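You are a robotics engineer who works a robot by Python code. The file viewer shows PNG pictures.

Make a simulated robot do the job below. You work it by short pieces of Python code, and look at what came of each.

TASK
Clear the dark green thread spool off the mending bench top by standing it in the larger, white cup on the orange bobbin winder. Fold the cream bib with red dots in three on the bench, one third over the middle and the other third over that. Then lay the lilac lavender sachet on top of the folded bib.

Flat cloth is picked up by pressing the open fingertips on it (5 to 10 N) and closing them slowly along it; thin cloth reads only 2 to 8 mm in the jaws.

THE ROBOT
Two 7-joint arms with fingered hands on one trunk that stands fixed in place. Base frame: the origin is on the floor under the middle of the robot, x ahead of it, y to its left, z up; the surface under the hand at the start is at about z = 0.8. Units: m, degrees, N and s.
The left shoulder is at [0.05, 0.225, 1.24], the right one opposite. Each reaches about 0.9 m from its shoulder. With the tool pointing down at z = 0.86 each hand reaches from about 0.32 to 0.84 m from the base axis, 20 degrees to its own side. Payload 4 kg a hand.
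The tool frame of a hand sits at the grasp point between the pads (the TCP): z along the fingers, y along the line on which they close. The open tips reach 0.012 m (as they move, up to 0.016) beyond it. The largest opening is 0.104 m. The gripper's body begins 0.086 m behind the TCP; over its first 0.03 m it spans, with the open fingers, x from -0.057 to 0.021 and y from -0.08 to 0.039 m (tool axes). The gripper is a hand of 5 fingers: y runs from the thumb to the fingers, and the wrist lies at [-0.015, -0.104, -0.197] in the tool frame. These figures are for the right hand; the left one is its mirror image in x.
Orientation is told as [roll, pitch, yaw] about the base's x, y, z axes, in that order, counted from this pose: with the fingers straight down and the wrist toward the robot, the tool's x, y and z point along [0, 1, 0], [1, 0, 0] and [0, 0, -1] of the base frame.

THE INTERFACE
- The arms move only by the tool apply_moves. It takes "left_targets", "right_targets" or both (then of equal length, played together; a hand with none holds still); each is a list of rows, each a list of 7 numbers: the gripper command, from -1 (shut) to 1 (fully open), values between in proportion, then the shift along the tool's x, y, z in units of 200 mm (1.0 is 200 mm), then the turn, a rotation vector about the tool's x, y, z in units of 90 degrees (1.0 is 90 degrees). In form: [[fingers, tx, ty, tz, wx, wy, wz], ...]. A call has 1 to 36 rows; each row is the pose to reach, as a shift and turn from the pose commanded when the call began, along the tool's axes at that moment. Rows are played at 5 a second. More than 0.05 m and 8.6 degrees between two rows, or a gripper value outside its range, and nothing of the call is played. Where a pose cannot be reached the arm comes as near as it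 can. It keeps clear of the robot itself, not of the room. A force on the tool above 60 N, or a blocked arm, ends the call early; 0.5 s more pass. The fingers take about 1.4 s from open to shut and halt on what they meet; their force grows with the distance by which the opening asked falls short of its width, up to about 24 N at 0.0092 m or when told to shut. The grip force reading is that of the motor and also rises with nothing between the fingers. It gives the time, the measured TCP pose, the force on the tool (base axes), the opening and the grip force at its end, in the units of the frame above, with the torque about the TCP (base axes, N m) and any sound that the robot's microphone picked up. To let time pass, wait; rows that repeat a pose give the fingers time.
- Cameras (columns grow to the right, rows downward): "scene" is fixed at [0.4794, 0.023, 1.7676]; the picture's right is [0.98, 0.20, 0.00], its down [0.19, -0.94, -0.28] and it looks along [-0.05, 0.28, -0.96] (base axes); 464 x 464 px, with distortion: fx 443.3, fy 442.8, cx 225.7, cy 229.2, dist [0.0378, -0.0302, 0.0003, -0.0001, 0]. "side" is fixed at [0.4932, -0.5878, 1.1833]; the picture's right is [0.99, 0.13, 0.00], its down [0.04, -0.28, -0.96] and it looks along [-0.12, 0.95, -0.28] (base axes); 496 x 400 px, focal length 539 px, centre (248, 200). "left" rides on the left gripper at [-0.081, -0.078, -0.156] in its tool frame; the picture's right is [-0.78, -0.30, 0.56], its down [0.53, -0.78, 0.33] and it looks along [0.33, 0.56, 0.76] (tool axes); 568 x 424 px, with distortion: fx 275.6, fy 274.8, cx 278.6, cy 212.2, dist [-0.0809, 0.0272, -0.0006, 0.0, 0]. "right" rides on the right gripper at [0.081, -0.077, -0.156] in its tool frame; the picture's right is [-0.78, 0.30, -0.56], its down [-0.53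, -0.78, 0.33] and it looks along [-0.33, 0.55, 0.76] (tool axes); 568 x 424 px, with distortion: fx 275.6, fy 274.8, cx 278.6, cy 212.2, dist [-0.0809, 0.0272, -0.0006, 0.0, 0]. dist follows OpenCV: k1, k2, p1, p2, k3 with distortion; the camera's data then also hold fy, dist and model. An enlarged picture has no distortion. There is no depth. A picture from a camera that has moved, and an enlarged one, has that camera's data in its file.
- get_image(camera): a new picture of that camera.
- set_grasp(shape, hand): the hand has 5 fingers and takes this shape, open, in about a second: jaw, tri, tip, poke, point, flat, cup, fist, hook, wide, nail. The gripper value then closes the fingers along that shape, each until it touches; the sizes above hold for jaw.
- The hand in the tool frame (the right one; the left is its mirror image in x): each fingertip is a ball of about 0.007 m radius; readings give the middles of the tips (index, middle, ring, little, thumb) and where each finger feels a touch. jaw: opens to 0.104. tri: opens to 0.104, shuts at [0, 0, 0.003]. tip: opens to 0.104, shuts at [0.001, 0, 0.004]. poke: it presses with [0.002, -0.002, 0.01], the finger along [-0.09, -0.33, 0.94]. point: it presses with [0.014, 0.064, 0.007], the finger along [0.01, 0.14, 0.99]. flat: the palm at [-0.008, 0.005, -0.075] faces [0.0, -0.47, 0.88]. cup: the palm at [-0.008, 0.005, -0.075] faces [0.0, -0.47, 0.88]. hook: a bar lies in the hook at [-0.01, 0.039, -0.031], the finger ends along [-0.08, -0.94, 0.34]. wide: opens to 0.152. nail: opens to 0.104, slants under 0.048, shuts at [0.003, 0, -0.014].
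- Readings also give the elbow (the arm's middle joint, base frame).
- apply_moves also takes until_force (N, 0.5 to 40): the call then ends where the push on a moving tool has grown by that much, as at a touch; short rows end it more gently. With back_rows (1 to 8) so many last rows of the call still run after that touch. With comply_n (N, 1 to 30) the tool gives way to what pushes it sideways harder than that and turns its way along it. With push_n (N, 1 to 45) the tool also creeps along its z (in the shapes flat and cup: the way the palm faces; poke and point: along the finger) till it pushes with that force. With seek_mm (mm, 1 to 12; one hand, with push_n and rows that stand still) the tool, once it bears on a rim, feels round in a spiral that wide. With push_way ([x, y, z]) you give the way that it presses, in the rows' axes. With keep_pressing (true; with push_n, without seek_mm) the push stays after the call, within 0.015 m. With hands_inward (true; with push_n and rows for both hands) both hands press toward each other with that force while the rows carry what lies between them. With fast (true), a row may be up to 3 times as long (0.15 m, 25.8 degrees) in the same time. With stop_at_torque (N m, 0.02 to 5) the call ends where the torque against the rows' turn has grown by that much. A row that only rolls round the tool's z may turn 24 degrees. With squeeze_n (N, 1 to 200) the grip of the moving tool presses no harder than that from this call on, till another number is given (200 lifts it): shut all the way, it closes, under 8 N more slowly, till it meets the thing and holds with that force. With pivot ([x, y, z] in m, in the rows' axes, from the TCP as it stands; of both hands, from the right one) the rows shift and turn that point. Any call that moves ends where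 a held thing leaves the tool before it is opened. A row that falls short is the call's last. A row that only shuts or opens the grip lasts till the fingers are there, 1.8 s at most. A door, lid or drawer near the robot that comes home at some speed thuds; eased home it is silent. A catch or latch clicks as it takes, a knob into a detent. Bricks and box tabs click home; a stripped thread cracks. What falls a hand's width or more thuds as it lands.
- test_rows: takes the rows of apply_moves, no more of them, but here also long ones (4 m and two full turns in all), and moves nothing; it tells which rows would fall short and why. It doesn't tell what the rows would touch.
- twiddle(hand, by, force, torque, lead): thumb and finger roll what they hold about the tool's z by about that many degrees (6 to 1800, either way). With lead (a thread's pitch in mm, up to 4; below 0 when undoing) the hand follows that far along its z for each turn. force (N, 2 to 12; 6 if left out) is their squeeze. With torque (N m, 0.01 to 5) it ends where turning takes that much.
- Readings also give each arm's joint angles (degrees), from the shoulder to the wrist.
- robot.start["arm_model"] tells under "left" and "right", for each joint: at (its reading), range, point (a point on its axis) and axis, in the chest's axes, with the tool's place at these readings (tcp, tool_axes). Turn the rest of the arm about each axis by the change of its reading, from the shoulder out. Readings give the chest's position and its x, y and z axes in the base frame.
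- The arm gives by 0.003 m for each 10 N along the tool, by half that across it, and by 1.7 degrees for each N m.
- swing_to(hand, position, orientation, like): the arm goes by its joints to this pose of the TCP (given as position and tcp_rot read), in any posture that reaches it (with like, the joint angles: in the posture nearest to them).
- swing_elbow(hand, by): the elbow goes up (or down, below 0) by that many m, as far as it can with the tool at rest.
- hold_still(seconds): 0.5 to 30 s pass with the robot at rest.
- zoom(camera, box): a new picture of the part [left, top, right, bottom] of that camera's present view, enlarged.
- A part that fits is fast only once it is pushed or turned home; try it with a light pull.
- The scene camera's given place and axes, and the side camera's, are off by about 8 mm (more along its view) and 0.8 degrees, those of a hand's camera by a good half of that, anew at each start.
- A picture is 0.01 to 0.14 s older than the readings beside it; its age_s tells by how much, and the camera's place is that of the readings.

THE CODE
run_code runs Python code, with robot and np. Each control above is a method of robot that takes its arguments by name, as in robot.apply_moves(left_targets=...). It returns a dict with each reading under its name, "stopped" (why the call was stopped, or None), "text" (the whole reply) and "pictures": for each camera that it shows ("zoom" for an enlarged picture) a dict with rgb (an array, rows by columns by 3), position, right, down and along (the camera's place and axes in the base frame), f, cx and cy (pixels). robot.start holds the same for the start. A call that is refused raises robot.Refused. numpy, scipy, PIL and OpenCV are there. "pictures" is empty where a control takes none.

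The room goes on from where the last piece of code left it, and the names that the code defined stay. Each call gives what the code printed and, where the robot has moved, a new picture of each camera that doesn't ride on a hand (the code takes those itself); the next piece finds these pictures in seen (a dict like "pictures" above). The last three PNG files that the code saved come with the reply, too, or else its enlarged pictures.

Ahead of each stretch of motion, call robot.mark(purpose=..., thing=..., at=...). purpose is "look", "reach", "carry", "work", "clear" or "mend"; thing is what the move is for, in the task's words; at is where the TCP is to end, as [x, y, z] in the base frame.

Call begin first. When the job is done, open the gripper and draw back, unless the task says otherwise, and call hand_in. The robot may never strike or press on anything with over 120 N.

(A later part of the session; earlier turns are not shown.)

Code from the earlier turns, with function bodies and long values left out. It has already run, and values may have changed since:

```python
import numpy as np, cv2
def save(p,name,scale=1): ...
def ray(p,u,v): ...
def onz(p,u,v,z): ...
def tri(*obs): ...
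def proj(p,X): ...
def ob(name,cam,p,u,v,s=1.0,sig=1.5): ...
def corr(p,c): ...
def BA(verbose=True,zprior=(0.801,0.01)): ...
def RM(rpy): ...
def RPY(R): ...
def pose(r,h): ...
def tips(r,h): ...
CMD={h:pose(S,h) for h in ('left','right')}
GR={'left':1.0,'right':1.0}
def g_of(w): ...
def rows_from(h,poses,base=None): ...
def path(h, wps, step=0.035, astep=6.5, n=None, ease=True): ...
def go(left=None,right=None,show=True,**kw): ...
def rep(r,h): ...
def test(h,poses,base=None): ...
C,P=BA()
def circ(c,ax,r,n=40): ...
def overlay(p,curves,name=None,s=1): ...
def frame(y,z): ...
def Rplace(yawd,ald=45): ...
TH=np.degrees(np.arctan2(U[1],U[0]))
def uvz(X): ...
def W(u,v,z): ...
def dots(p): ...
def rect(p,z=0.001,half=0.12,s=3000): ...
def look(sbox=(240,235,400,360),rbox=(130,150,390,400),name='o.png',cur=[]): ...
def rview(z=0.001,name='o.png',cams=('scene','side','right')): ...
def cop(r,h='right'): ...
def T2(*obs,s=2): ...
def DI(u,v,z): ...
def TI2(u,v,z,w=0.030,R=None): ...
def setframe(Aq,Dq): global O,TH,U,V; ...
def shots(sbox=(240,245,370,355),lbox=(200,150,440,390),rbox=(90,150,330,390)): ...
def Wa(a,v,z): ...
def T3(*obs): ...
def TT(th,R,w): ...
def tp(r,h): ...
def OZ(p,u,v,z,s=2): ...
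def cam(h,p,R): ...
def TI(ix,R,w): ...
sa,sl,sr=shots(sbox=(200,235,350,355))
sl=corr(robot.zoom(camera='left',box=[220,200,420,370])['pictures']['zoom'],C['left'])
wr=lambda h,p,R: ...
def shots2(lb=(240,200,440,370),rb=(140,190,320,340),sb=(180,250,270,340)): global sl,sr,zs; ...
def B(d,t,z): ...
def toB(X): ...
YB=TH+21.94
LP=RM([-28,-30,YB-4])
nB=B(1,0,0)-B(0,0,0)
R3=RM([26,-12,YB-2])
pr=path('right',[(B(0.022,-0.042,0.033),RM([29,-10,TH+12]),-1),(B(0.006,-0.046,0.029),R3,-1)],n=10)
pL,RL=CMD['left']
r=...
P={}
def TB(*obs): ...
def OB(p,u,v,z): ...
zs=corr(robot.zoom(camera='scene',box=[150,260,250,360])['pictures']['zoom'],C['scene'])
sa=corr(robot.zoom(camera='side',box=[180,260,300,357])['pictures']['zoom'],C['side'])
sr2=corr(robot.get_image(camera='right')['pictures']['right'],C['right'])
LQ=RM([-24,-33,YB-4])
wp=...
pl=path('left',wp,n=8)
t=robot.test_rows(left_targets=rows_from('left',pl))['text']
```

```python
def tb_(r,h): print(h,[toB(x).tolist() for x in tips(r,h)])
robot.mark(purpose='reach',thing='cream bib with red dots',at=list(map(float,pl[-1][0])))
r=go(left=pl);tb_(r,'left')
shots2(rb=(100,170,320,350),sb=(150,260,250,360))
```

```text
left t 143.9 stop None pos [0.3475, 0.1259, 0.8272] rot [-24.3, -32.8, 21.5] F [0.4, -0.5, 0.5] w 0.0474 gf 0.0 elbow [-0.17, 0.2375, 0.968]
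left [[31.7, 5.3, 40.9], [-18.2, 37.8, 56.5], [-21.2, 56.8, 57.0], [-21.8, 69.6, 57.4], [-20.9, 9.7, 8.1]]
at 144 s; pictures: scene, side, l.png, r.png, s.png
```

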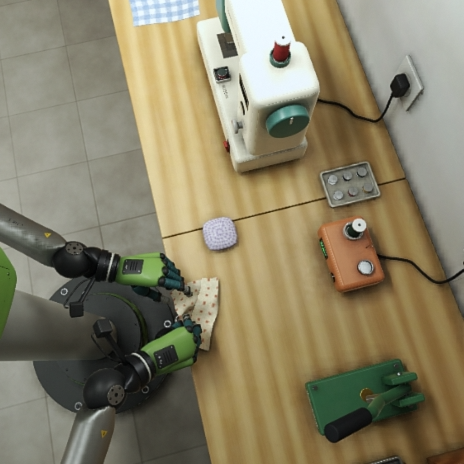

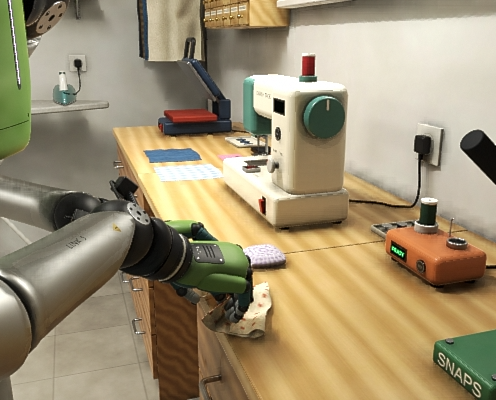

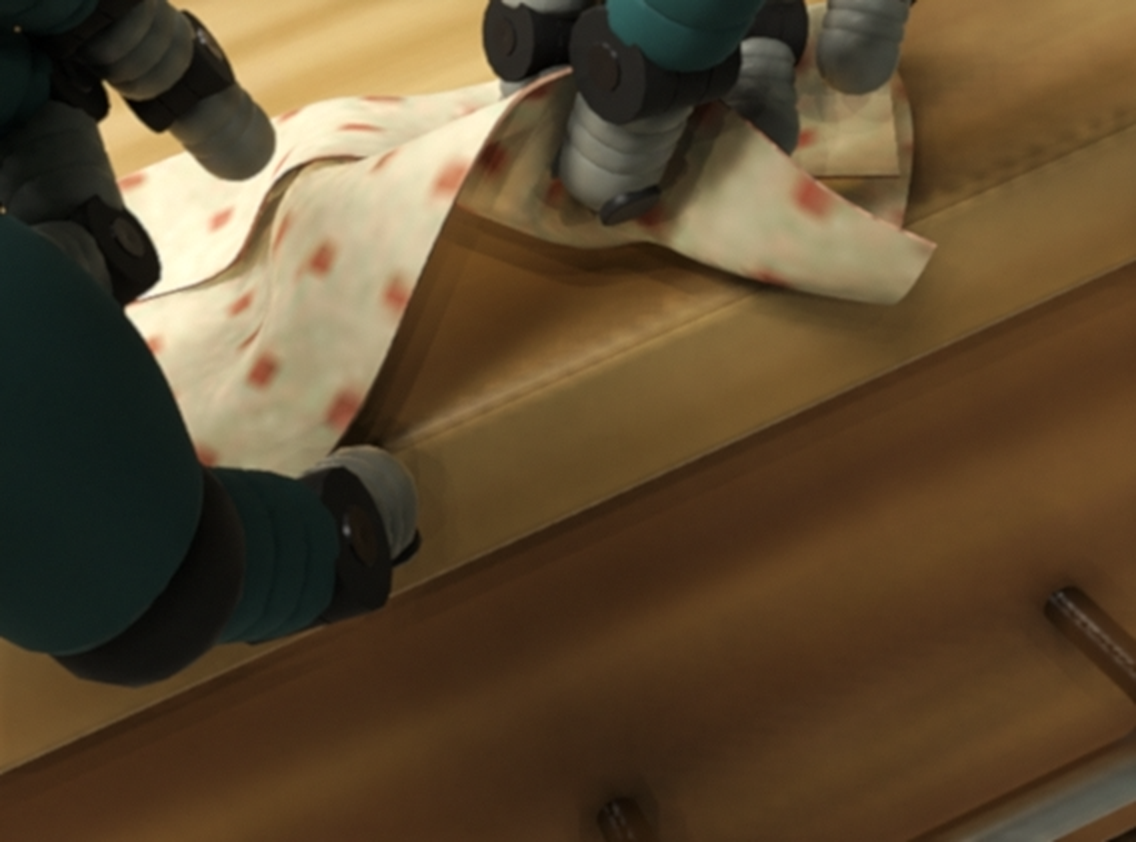

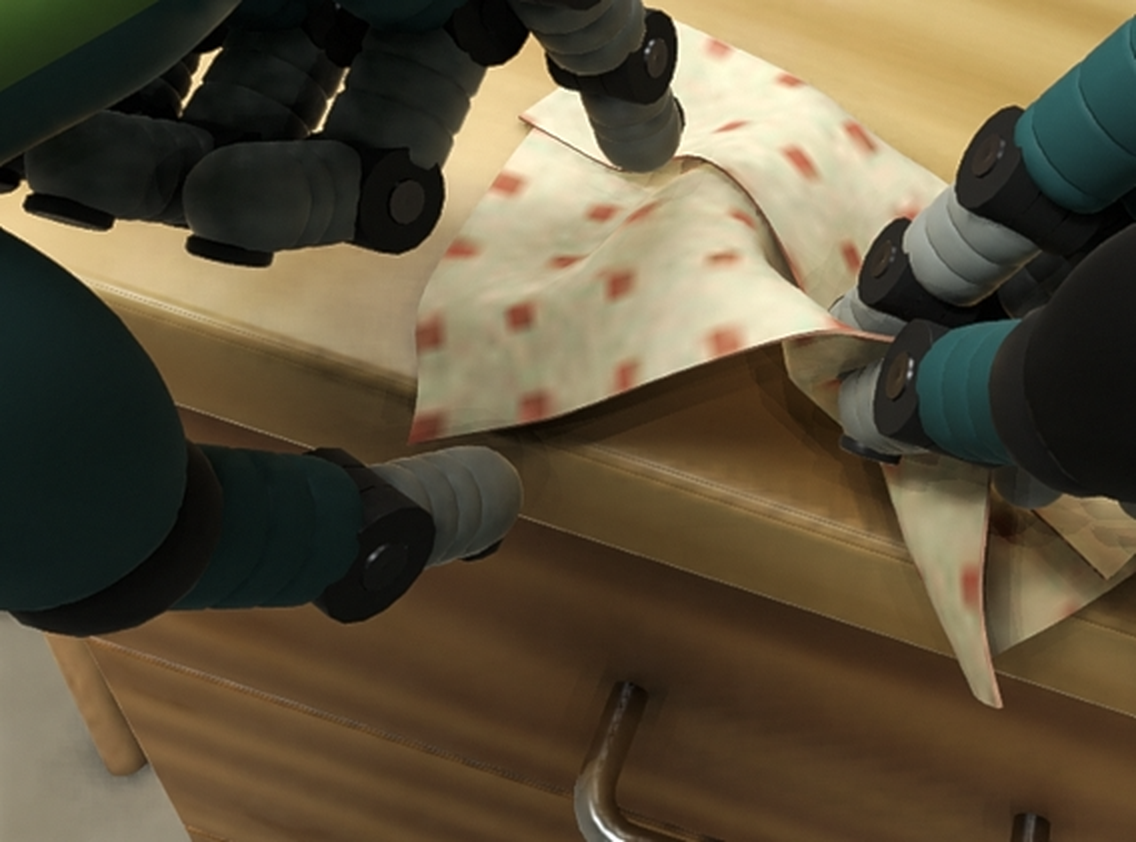

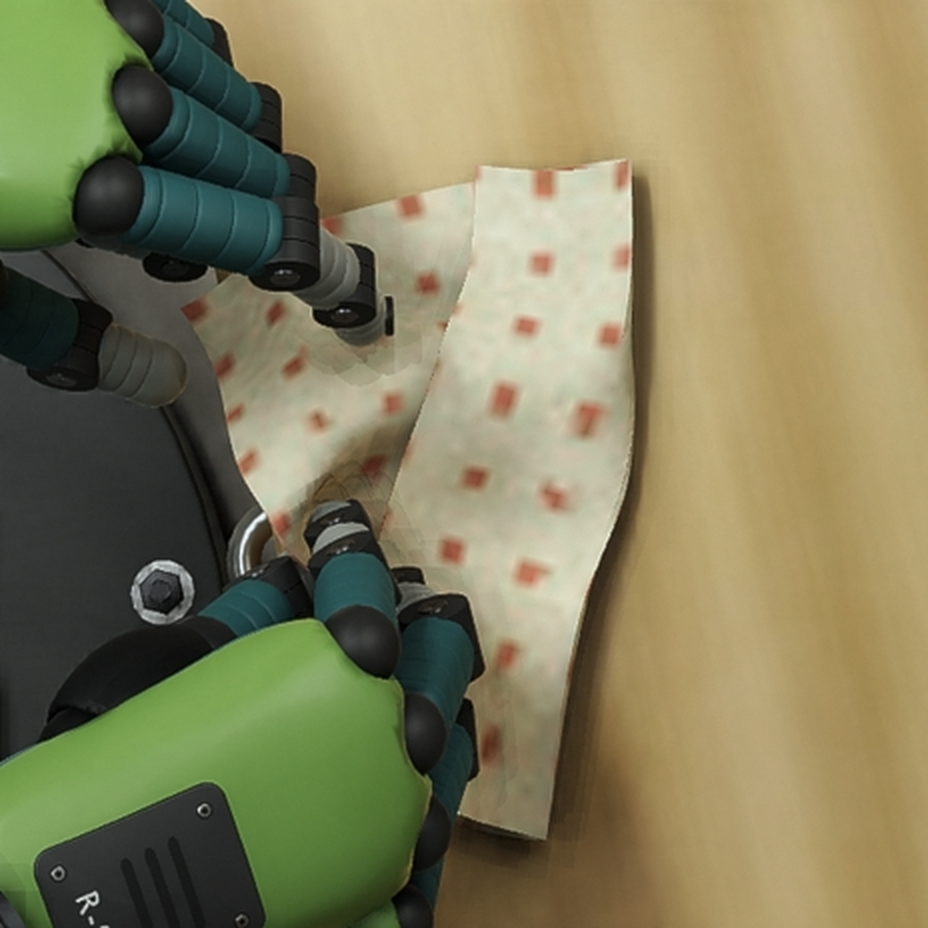

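```python
P={}
P['A']=TB((sr,409,443),(zs,181,310))
P['r2']=TB((sr,534,405),(sl,343,408),(zs,224,366))
P['r3']=TB((sr,625,375),(sl,397,293),(zs,234,413))
P['r4']=TB((sr,724,342),(sl,451,180),(zs,247,462))
P['r1b']=TB((sr,428,331),(sl,206,456))
P['r2b']=TB((sr,520,316),(sl,262,370),(zs,276,313))
P['r3b']=TB((sr,620,284),(sl,321,258),(zs,293,365))
for k,v in P.items(): print(k,v)
print('bench edge top',OB(sl,420,438,0),OB(sl,750,297,0),OB(sr,560,447,0),OB(sr,880,553,0))
```

```text
A (array([-11.7,  21.4,   3.4]), [0.0004, 0.0004])
r2 (array([-3.4,  6.1, 10.1]), [0.0017, 0.0019, 0.001])
r3 (array([-2.2, -7.3, 24.2]), [0.0018, 0.0018, 0.0009])
r4 (array([ -0.4, -20.5,  37.2]), [0.002, 0.002, 0.001])
r1b (array([11.6, 30.4, -0.4]), [0.0005, 0.0005])
r2b (array([11. , 15.1, 11.5]), [0.0017, 0.0021, 0.001])
r3b (array([13.2, -0. , 24.9]), [0.002, 0.0021, 0.0009])
bench edge top [-4.7 -1.   0. ] [ -5.7 -55.8   0. ] [-2.   0.2  0. ] [ -1.8 -55.1   0. ]
at 144 s; pictures: none, as the robot has not moved
```

```python
CMD['left']=pose(r,'left')
LQ2=RM([-22,-34,YB+5]);w=0.048;g=g_of(w)
wp=[(TT(B(-0.017,-0.012,0.009),RM([-23,-33,YB+2]),w),RM([-23,-33,YB+2]),g),(TT(B(0.000,-0.015,0.0105),LQ2,w),LQ2,g),(TT(B(0.011,-0.008,0.012),LQ2,w),LQ2,g)]
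pl=path('left',wp,n=8)
print([round(float(np.linalg.norm(cam('left',*a[:2])-cam('right',*CMD['right']))),3) for a in pl])
print([round(float(np.linalg.norm(cam('left',*a[:2])-wr('right',*CMD['right']))),3) for a in pl])
print(toB(cam('right',*CMD['right'])),toB(wr('right',*CMD['right'])),[toB(cam('left',*a[:2])) for a in pl[2:6]])
t=robot.test_rows(left_targets=rows_from('left',pl))['text'];print(t)
```

```text
[0.084, 0.08, 0.075, 0.07, 0.066, 0.061, 0.057, 0.055]
[0.151, 0.141, 0.131, 0.121, 0.112, 0.107, 0.11, 0.113]
[-105.6  -37.7  184.9] [-134.6 -141.   174.1] [array([-156.4,  -18.5,  133.4]), array([-152.6,  -28.2,  133.3]), array([-145.3,  -37.4,  132.4]), array([-136.4,  -42.5,  132.1])]
every row is in reach
left fingertips at the last pose, as now bent (base frame): [[0.406, 0.14, 0.848], [0.347, 0.136, 0.864], [0.334, 0.15, 0.865], [0.326, 0.16, 0.866], [0.361, 0.114, 0.814]]
at 144 s; pictures: scene, side
```

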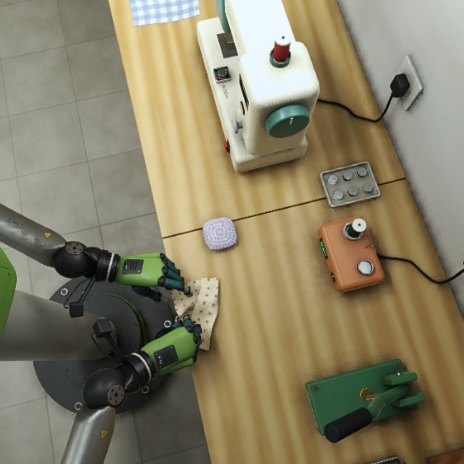

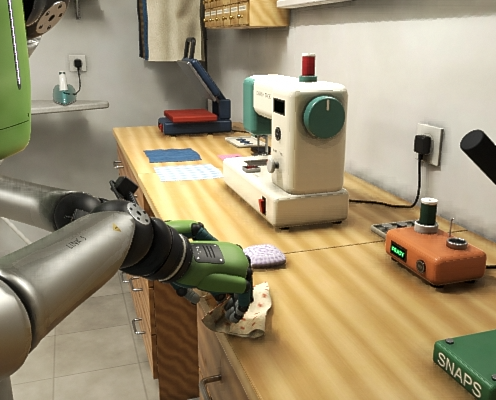

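```python
LQ2=RM([-23,-35,YB]);R4=RM([26,-2,YB-4])
wp=[(TT(B(-0.017,-0.012,0.009),RM([-24,-34,YB-2]),w),RM([-24,-34,YB-2]),g),(TT(B(0.000,-0.016,0.0108),LQ2,w),LQ2,g),(TT(B(0.012,-0.009,0.012),LQ2,w),LQ2,g)]
pl=path('left',wp,n=8)
pr=path('right',[(CMD['right'][0]+[0,0,0.001]-nB*0.002,R4,-1)],n=5);pr=pr+[pr[-1]]*3
dd=[round(float(np.linalg.norm(cam('left',*a[:2])-cam('right',*b[:2]))),3) for a,b in zip(pl,pr)];print(dd)
t=robot.test_rows(left_targets=rows_from('left',pl),right_targets=rows_from('right',pr))['text'];print(t)
if t.startswith('every row') and min(dd)>0.072:
    robot.mark(purpose='reach',thing='cream bib with red dots',at=list(map(float,pl[-1][0])))
    r=go(left=pl,right=pr);tb_(r,'left');tb_(r,'right')
    shots2(rb=(120,170,320,350),sb=(150,260,250,360))
```

```text
[0.089, 0.093, 0.097, 0.099, 0.098, 0.093, 0.09, 0.088]
every row is in reach
left fingertips at the last pose, as now bent (base frame): [[0.409, 0.135, 0.849], [0.349, 0.137, 0.863], [0.338, 0.152, 0.864], [0.331, 0.163, 0.865], [0.363, 0.113, 0.814]]
right fingertips at the last pose, as now bent (base frame): [[0.375, 0.085, 0.829], [0.379, 0.071, 0.82], [0.382, 0.054, 0.819], [0.39, 0.037, 0.823], [0.37, 0.076, 0.826]]
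left t 146.0 stop None pos [0.3821, 0.1246, 0.833] rot [-22.7, -35.1, 25.5] F [0.4, -0.3, -1.3] w 0.0475 gf 0.1 elbow [-0.121, 0.2689, 0.9381]
right t 146.0 stop None pos [0.3724, 0.0766, 0.8306] rot [25.6, -2.2, 21.5] F [-0.4, -0.3, 1.2] w 0.0 gf 9.7 elbow [0.2852, -0.384, 1.0319]
left [[62.0, -8.6, 47.8], [8.4, 20.8, 63.2], [4.3, 37.8, 62.6], [2.6, 50.5, 63.3], [10.3, -7.6, 11.6]]
right [[10.9, -37.9, 29.1], [7.3, -53.7, 20.1], [2.9, -69.8, 18.5], [4.3, -89.0, 22.9], [2.8, -45.1, 25.9]]
at 146 s; pictures: scene, side, l.png, r.png, s.png
```

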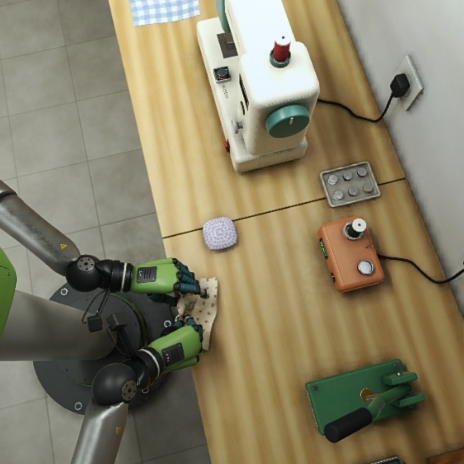

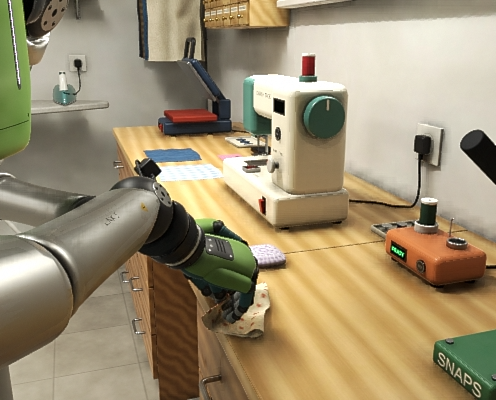

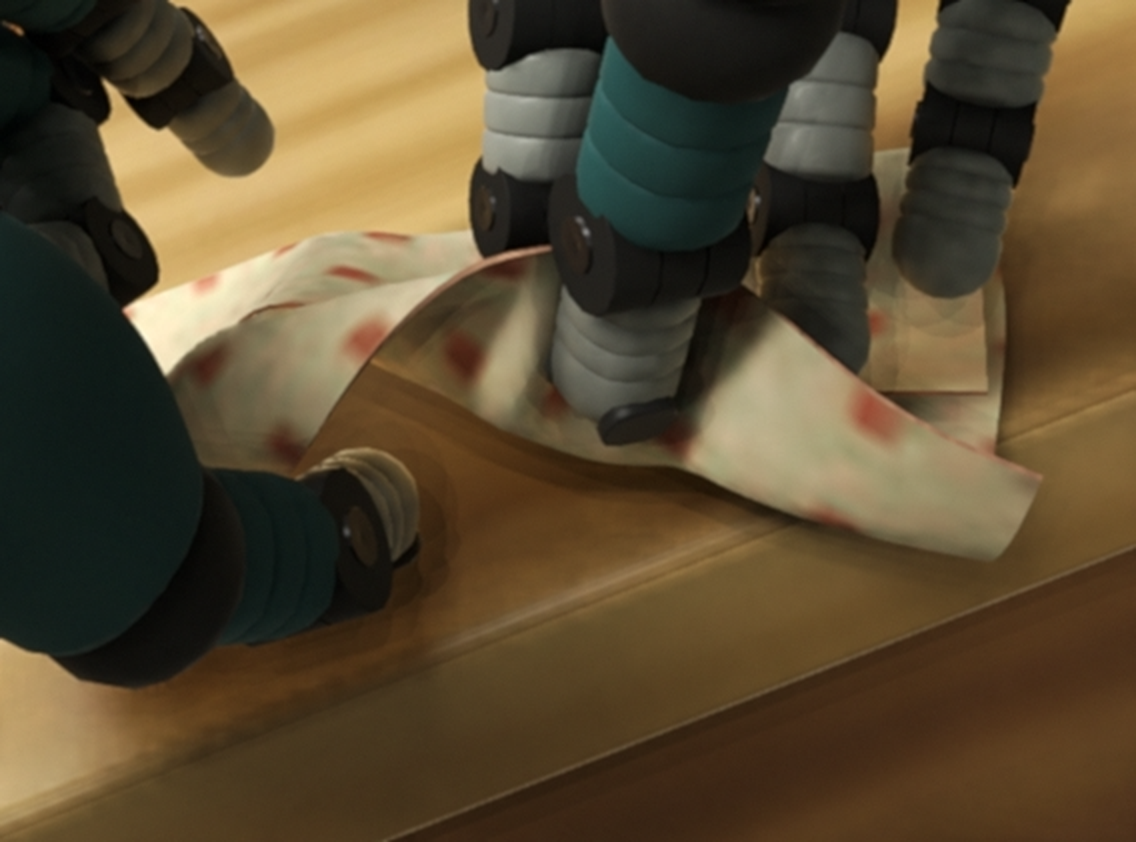

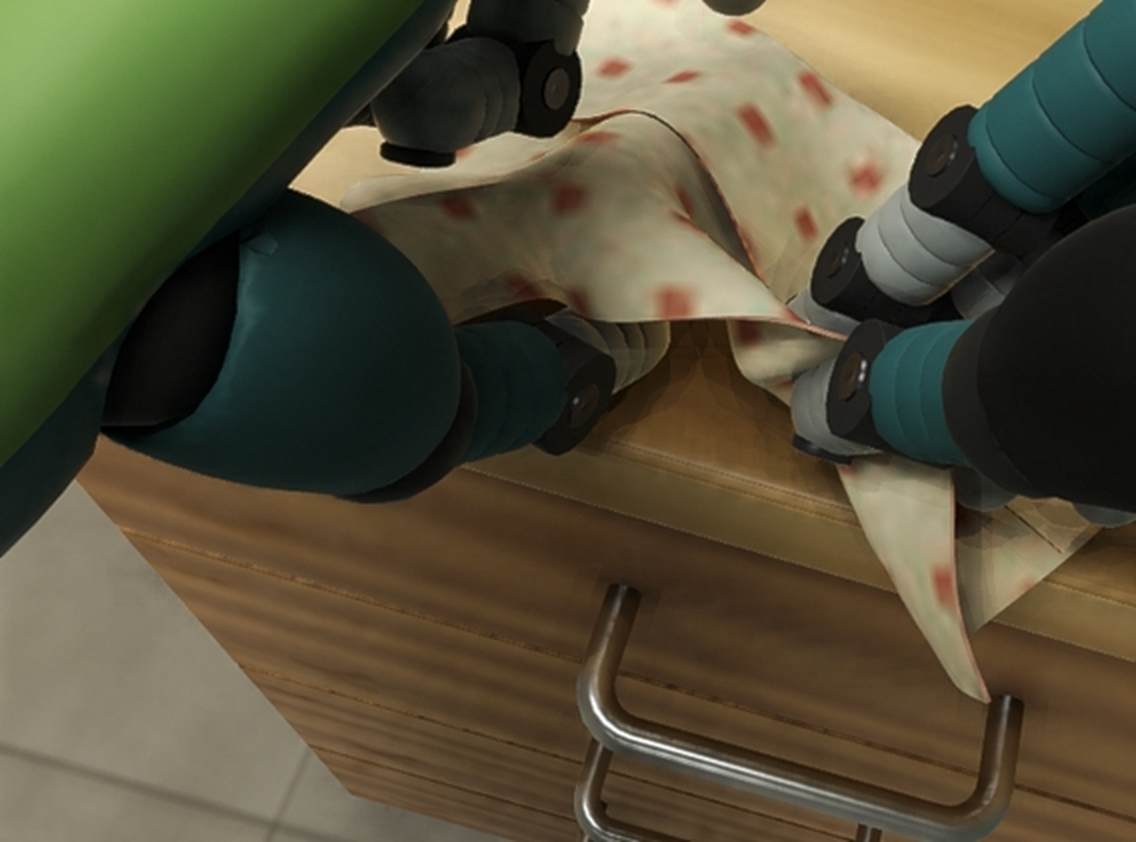

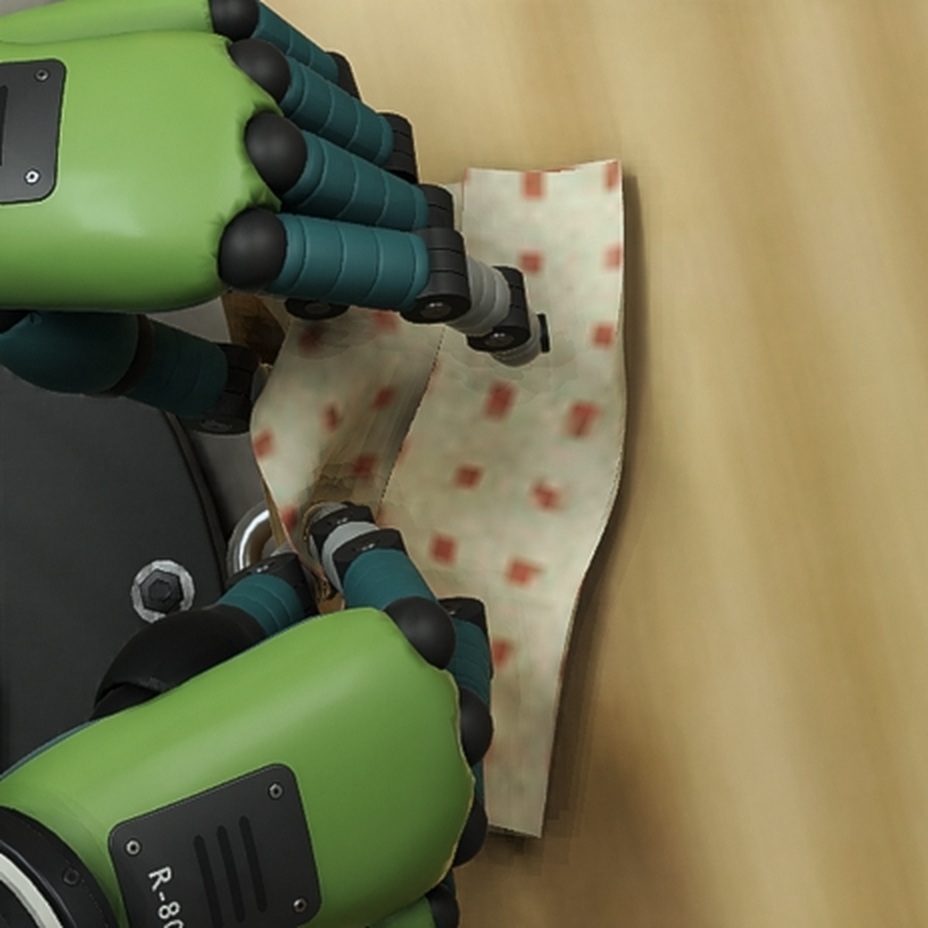

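```python
print('r3',TB((sr,578,298),(sl,285,443)))
print('r4',TB((sr,675,300),(sl,367,338),(zs,262,443)))
print('r3b',TB((sr,568,197),(sl,205,365),(zs,310,335)))
print('r4b',TB((sr,680,222),(zs,332,415)))
for z in (0.005,0.01,0.015,0.02): print(z,'r2',OB(sr,525,290,z),'r2b',OB(sr,458,205,z),'r1b',OB(sr,360,215,z))
zr=corr(robot.zoom(camera='right',box=[165,195,255,262])['pictures']['zoom'],C['right']);save(zr,'r.png',2)
sa=corr(robot.zoom(camera='side',box=[180,260,300,357])['pictures']['zoom'],C['side']);save(sa,'l.png',2)
```

```text
r3 (array([ 9.3, -3. , 31.3]), [0.0014, 0.0014])
r4 (array([  4.2, -18.4,  45.9]), [0.0019, 0.0018, 0.0008])
r3b (array([19.1,  3. , 40.8]), [0.0021, 0.0019, 0.0004])
r4b (array([ 19.7, -16.1,  43.5]), [0.0002, 0.0002])
0.005 r2 [21.4  9.6  5. ] r2b [33.9 27.   5. ] r1b [26.3 41.8  5. ]
0.01 r2 [18.8  8.4 10. ] r2b [31.  25.4 10. ] r1b [23.6 39.8 10. ]
0.015 r2 [16.3  7.3 15. ] r2b [28.1 23.8 15. ] r1b [20.9 37.8 15. ]
0.02 r2 [13.7  6.1 20. ] r2b [25.2 22.2 20. ] r1b [18.2 35.8 20. ]
at 146 s; pictures: r.png, l.png
```

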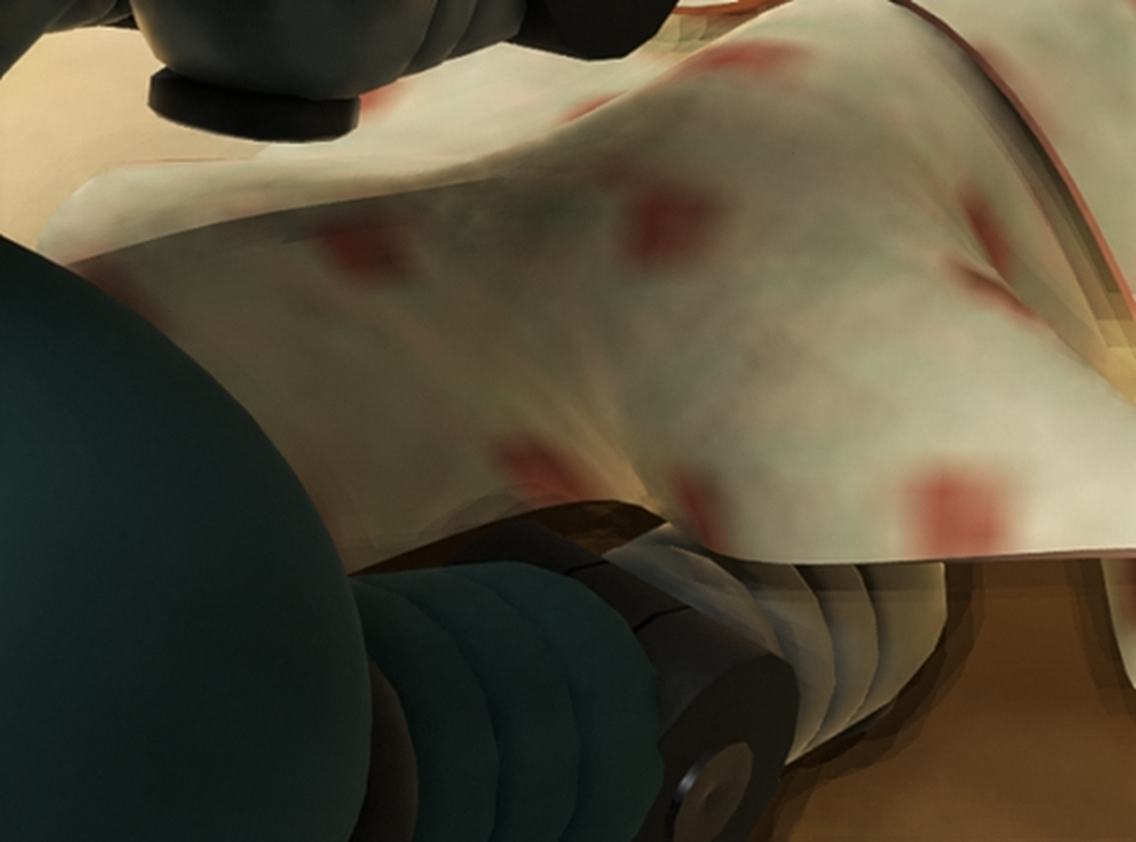

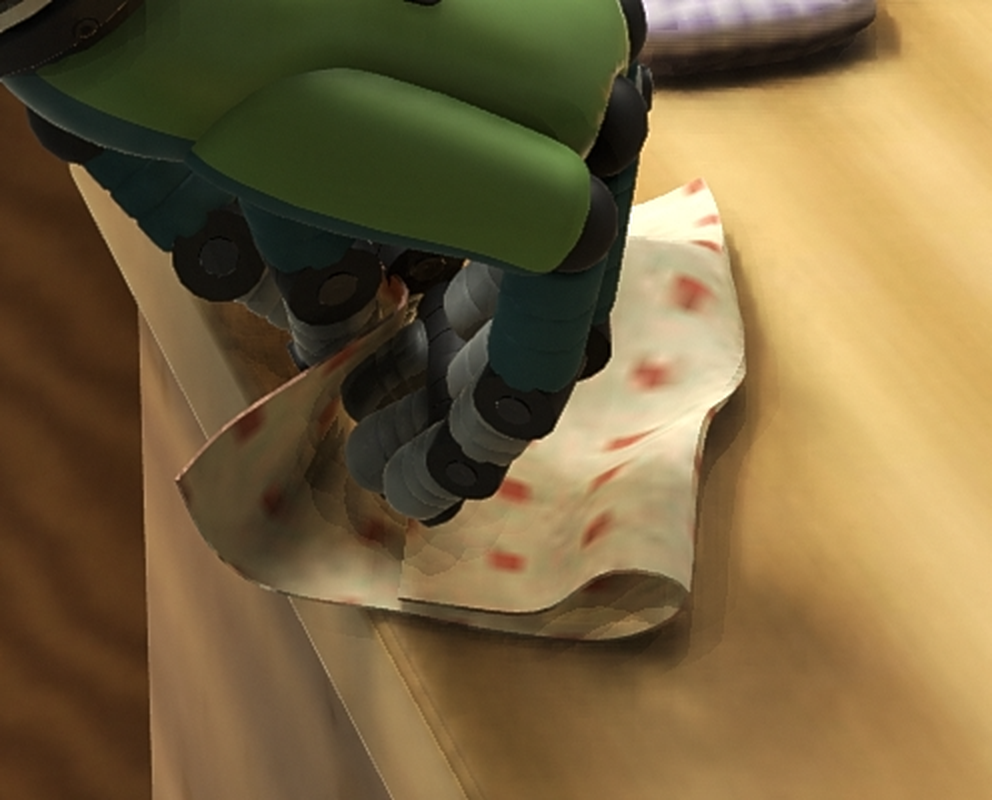

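```python
wp=[(TT(B(0.013,-0.012,0.022),LQ2,w),LQ2,g),(TT(B(0.016,-0.009,0.032),LQ2,w),LQ2,g)]
pl=path('left',wp,n=5)
dd=[round(float(np.linalg.norm(cam('left',*a[:2])-cam('right',*CMD['right']))),3) for a in pl];print(dd)
robot.mark(purpose='reach',thing='cream bib with red dots',at=list(map(float,pl[-1][0])))
r=go(left=pl);tb_(r,'left')
shots2(rb=(120,170,320,350),sb=(150,260,250,360))
```

```text
[0.085, 0.081, 0.077, 0.073, 0.07]
left t 147.3 stop None pos [0.3879, 0.1257, 0.8537] rot [-22.4, -35.1, 25.4] F [-0.1, 0.8, 0.4] w 0.0475 gf 0.1 elbow [-0.1067, 0.294, 0.9336]
left [[67.7, -10.1, 68.5], [14.1, 19.2, 84.0], [10.0, 36.2, 83.5], [8.2, 48.8, 84.3], [16.0, -9.0, 32.3]]
at 148 s; pictures: scene, side, l.png, r.png, s.png
```

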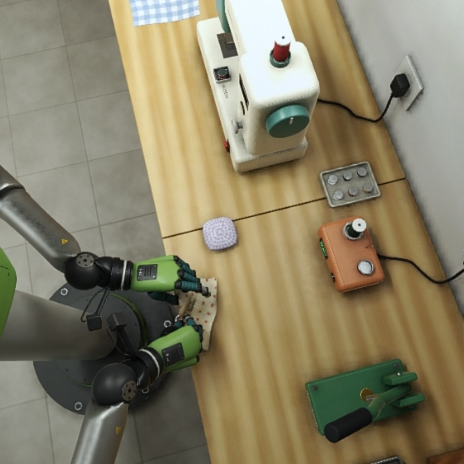

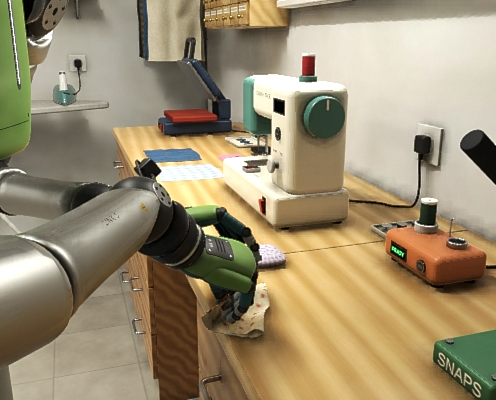

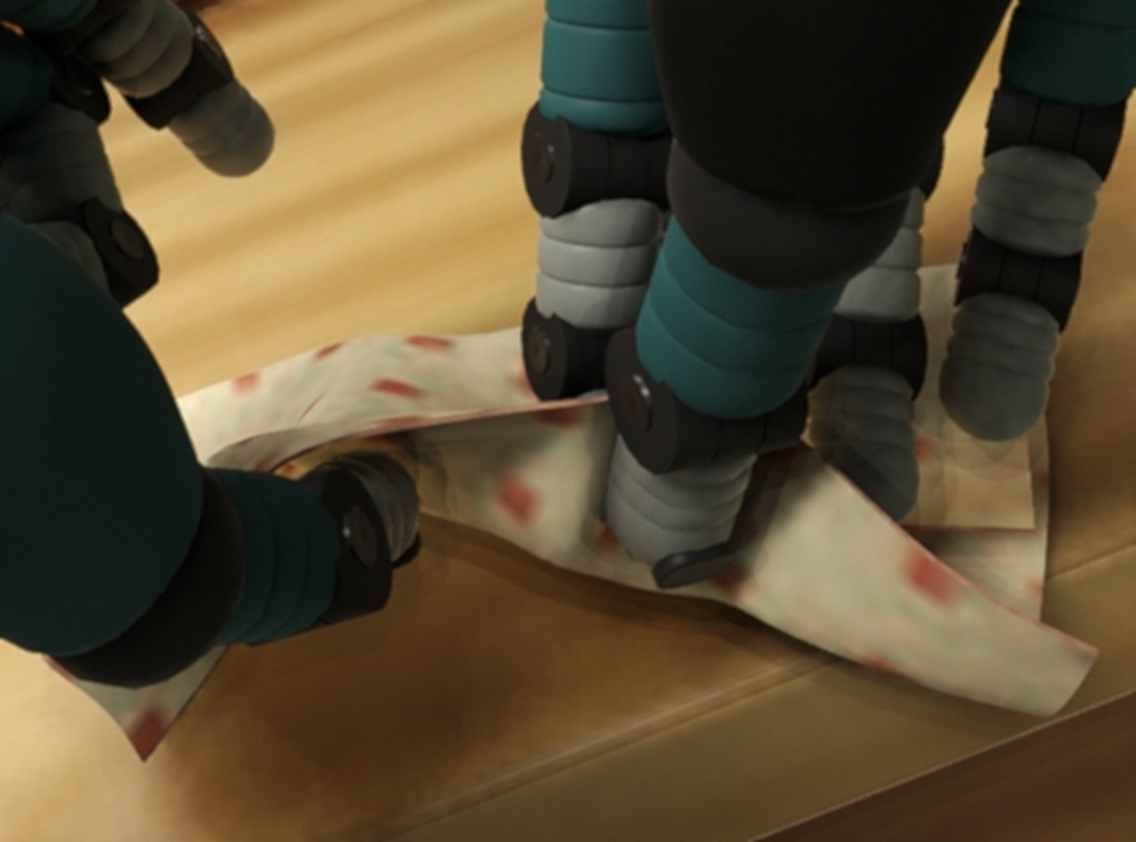

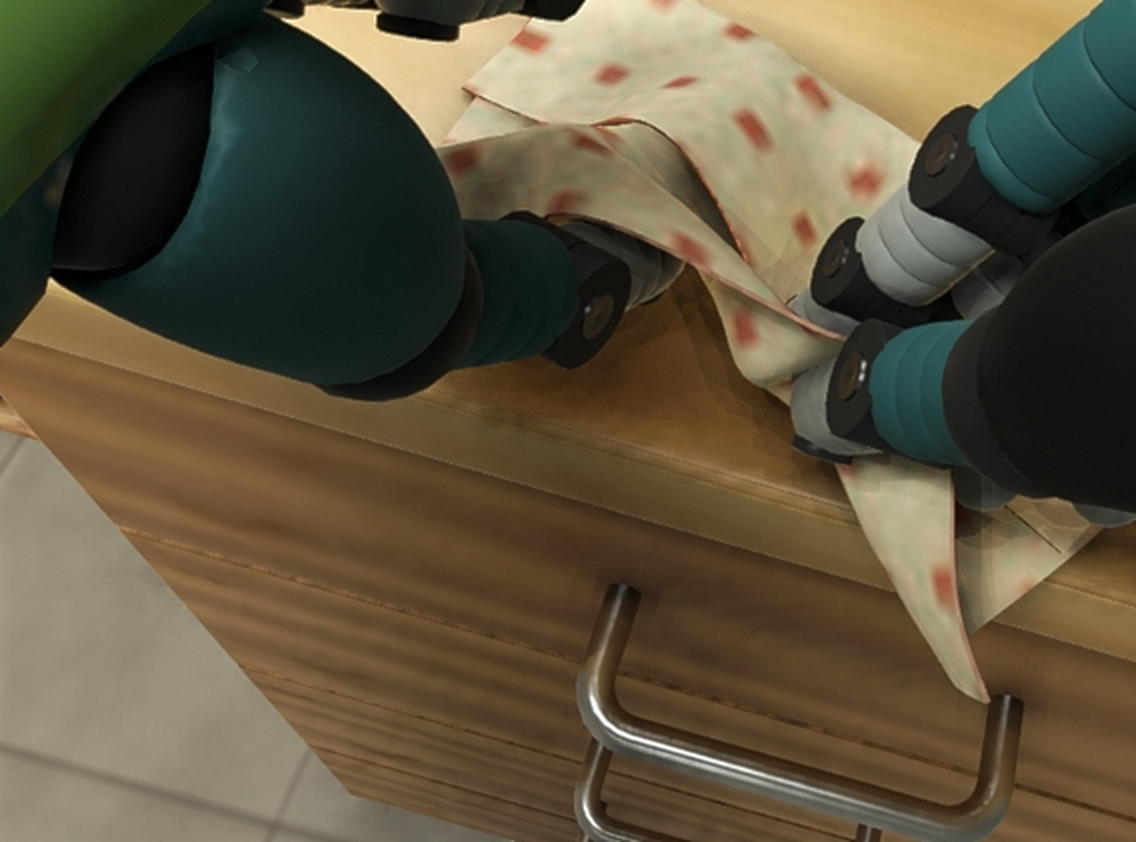

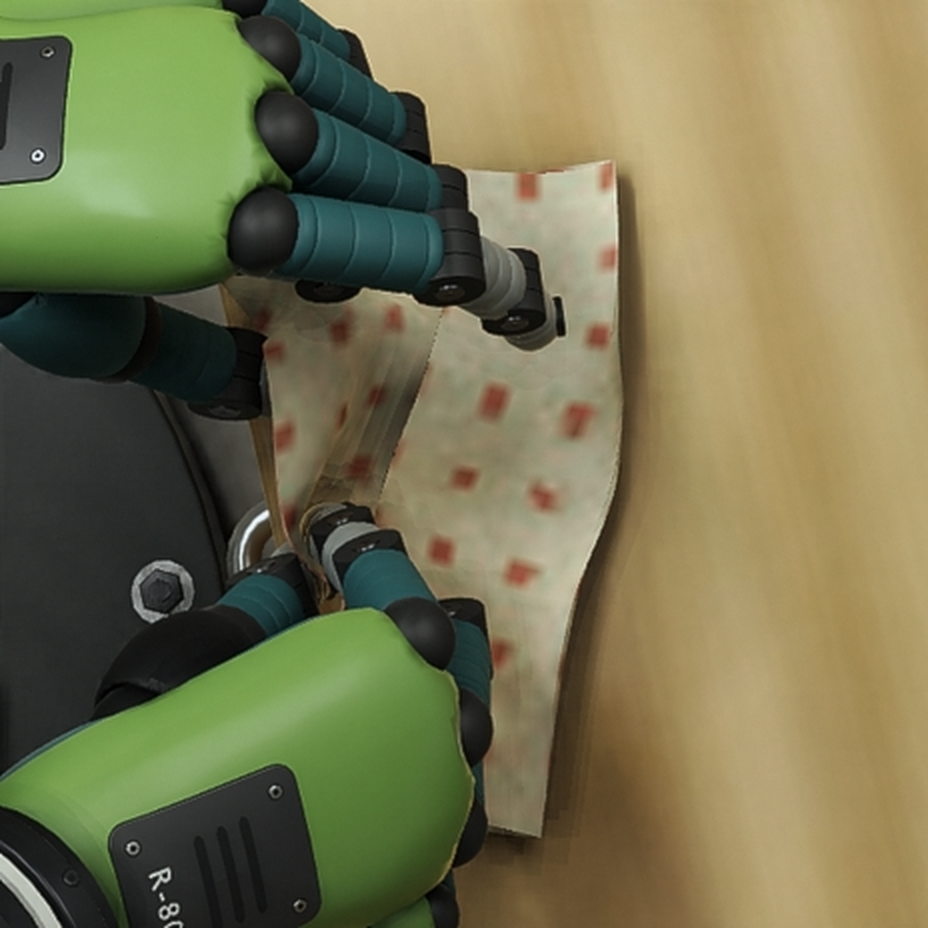

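```python
print('A',[OB(sl,145,760,z) for z in (0,0.005,0.01)],'r3',TB((sr,565,203),(zs,274,350)),'r4',TB((sr,688,246),(zs,283,435)),'r2',TB((zs,262,320),(sl,262,467)))
LQ3=RM([-23,-36,YB+2])
wp=[(TT(B(0.018,0.003,0.031),LQ3,w),LQ3,g),(TT(B(0.0205,0.016,0.029),LQ3,w),LQ3,g)]
pl=path('left',wp,n=6)
dd=[round(float(np.linalg.norm(cam('left',*a[:2])-cam('right',*CMD['right']))),3) for a in pl];print(dd)
robot.mark(purpose='reach',thing='cream bib with red dots',at=list(map(float,pl[-1][0])))
r=go(left=pl);tb_(r,'left')
shots2(rb=(120,150,320,330),sb=(150,250,250,350))
```

```text
A [array([22.2, 40.3,  0. ]), array([17.4, 38.4,  5. ]), array([12.7, 36.5, 10. ])] r3 (array([11.1, -1. , 53.3]), [0.0008, 0.0008]) r4 (array([  9. , -19.6,  55.2]), [0.0004, 0.0004]) r2 (array([ 9.8,  5.4, 51.2]), [0.0018, 0.0018])
[0.071, 0.073, 0.074, 0.076, 0.077, 0.079]
left t 149.0 stop None pos [0.3798, 0.1519, 0.8511] rot [-23.1, -35.9, 27.6] F [-0.7, -0.2, 0.0] w 0.0475 gf 0.1 elbow [-0.1192, 0.299, 0.9429]
left [[71.5, 18.0, 66.3], [16.7, 45.8, 80.8], [12.1, 62.7, 80.1], [10.0, 75.3, 80.7], [20.3, 17.2, 29.4]]
at 149 s; pictures: scene, side, l.png, r.png, s.png
```

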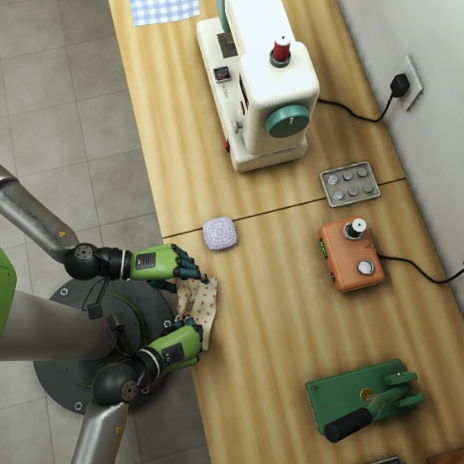

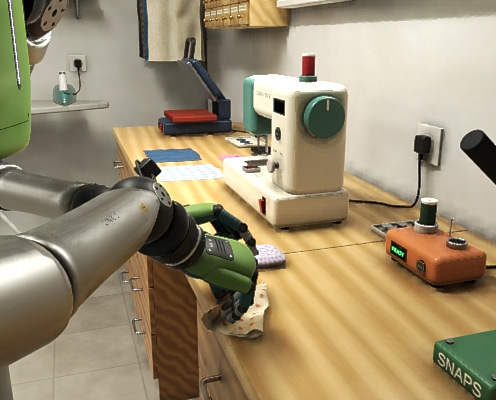

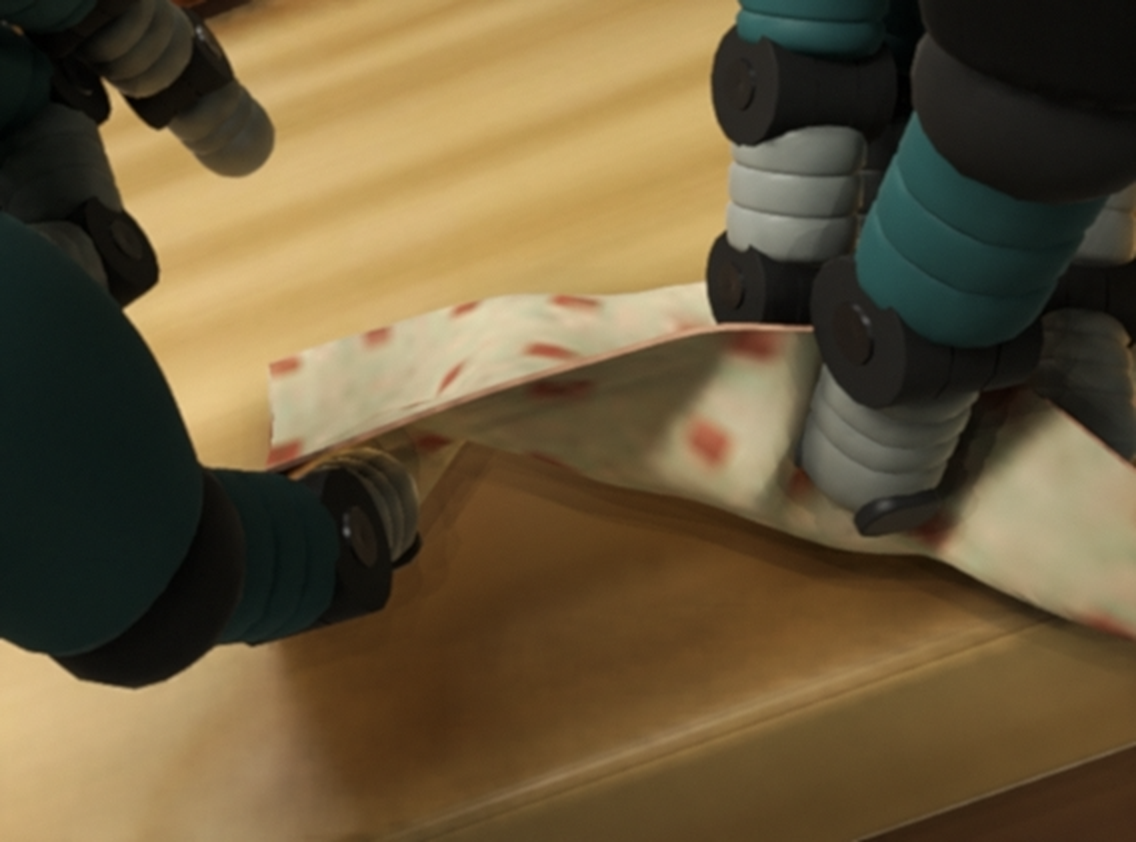

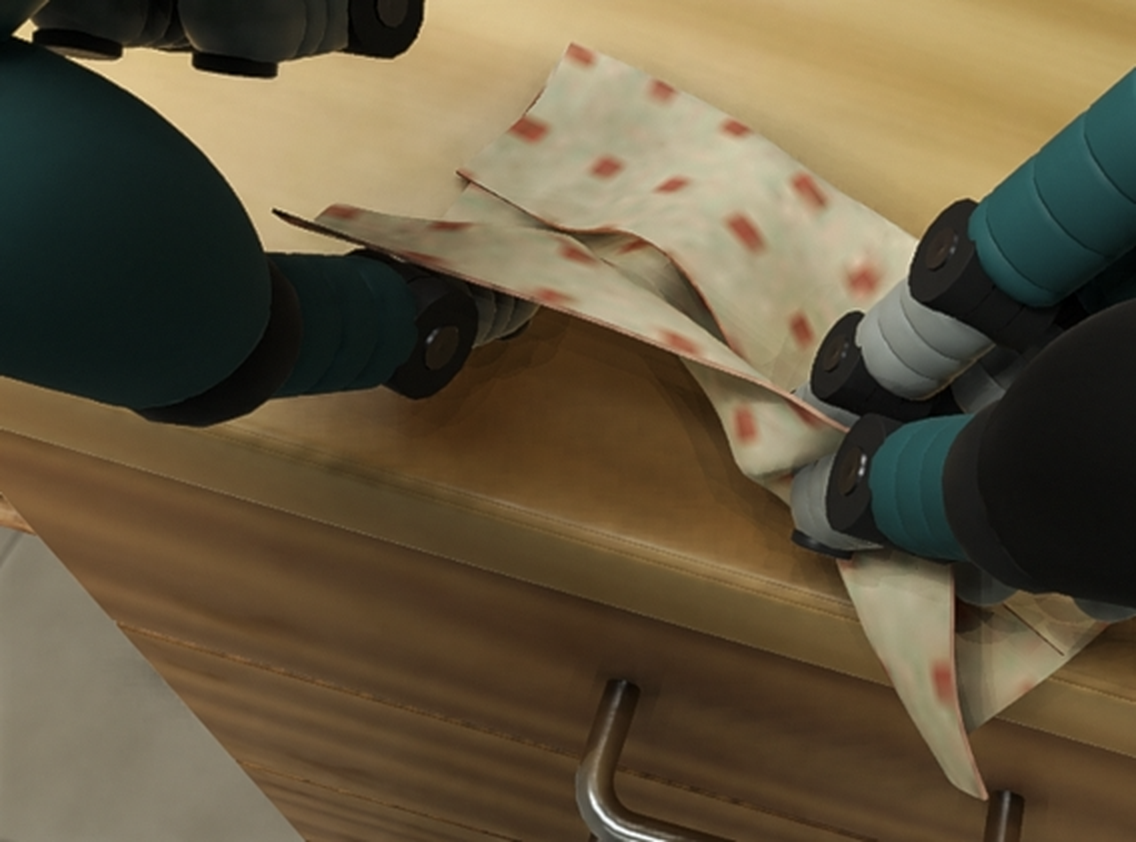

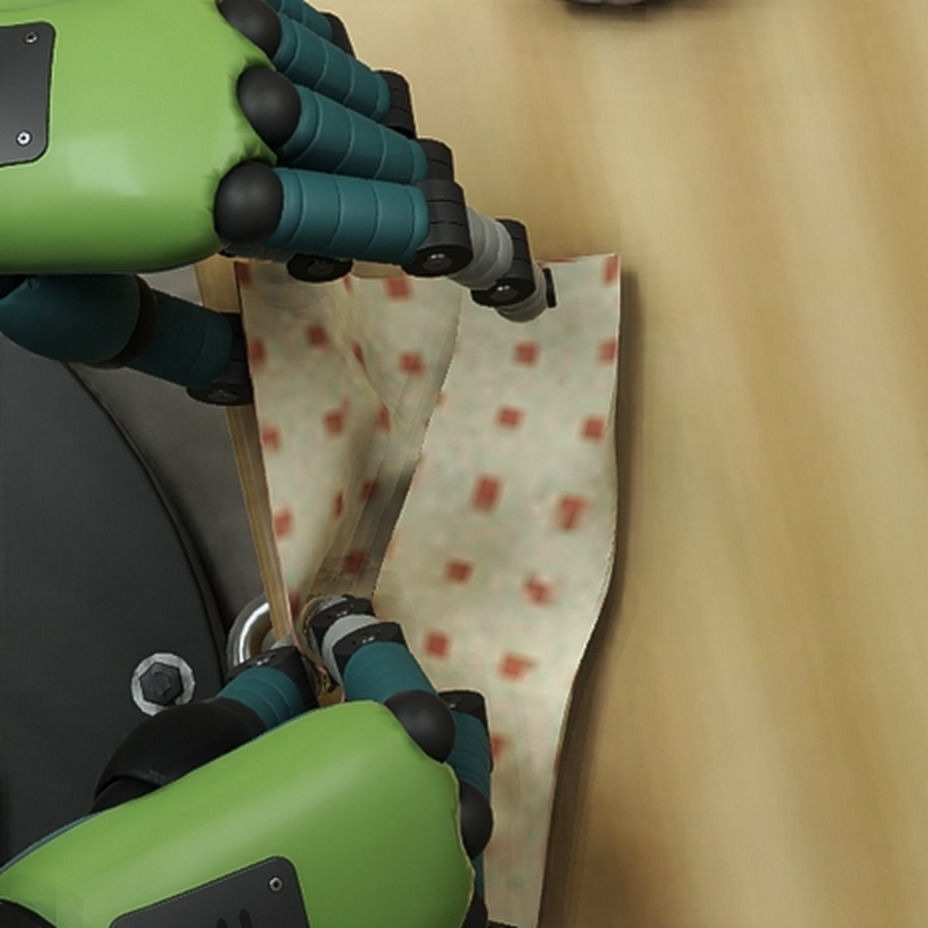

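```python
th0=B(0.0205,0.016,0.029);th1=B(0.021,0.020,0.029)
seq=[(0.4,0.041),(0.8,0.034),(1,0.027),(1,0.02),(1,0.013),(1,0.006),(1,0.0),(1,0.0),(1,0.0)]
pl=[(TT(th0+(th1-th0)*s,LQ3,w_),LQ3,g_of(w_)) for s,w_ in seq]
dd=[round(float(np.linalg.norm(cam('left',*a[:2])-cam('right',*CMD['right']))),3) for a in pl];print(dd)
robot.mark(purpose='reach',thing='cream bib with red dots',at=list(map(float,pl[-1][0])))
r=go(left=pl,squeeze_n=10);tb_(r,'left')
shots2(rb=(120,150,320,330),sb=(150,255,250,355))
```

```text
[0.082, 0.086, 0.089, 0.092, 0.095, 0.098, 0.101, 0.101, 0.101]
left t 151.3 stop None pos [0.3606, 0.1473, 0.837] rot [-23.0, -36.0, 27.6] F [-0.2, -0.2, 0.5] w 0.0001 gf 0.1 elbow [-0.1363, 0.2957, 0.9538]
left [[31.2, 18.4, 36.3], [-2.7, 49.8, 66.7], [-7.3, 66.7, 66.0], [-9.5, 79.3, 66.6], [19.8, 20.8, 28.6]]
at 154 s; pictures: scene, side, l.png, r.png, s.png
```

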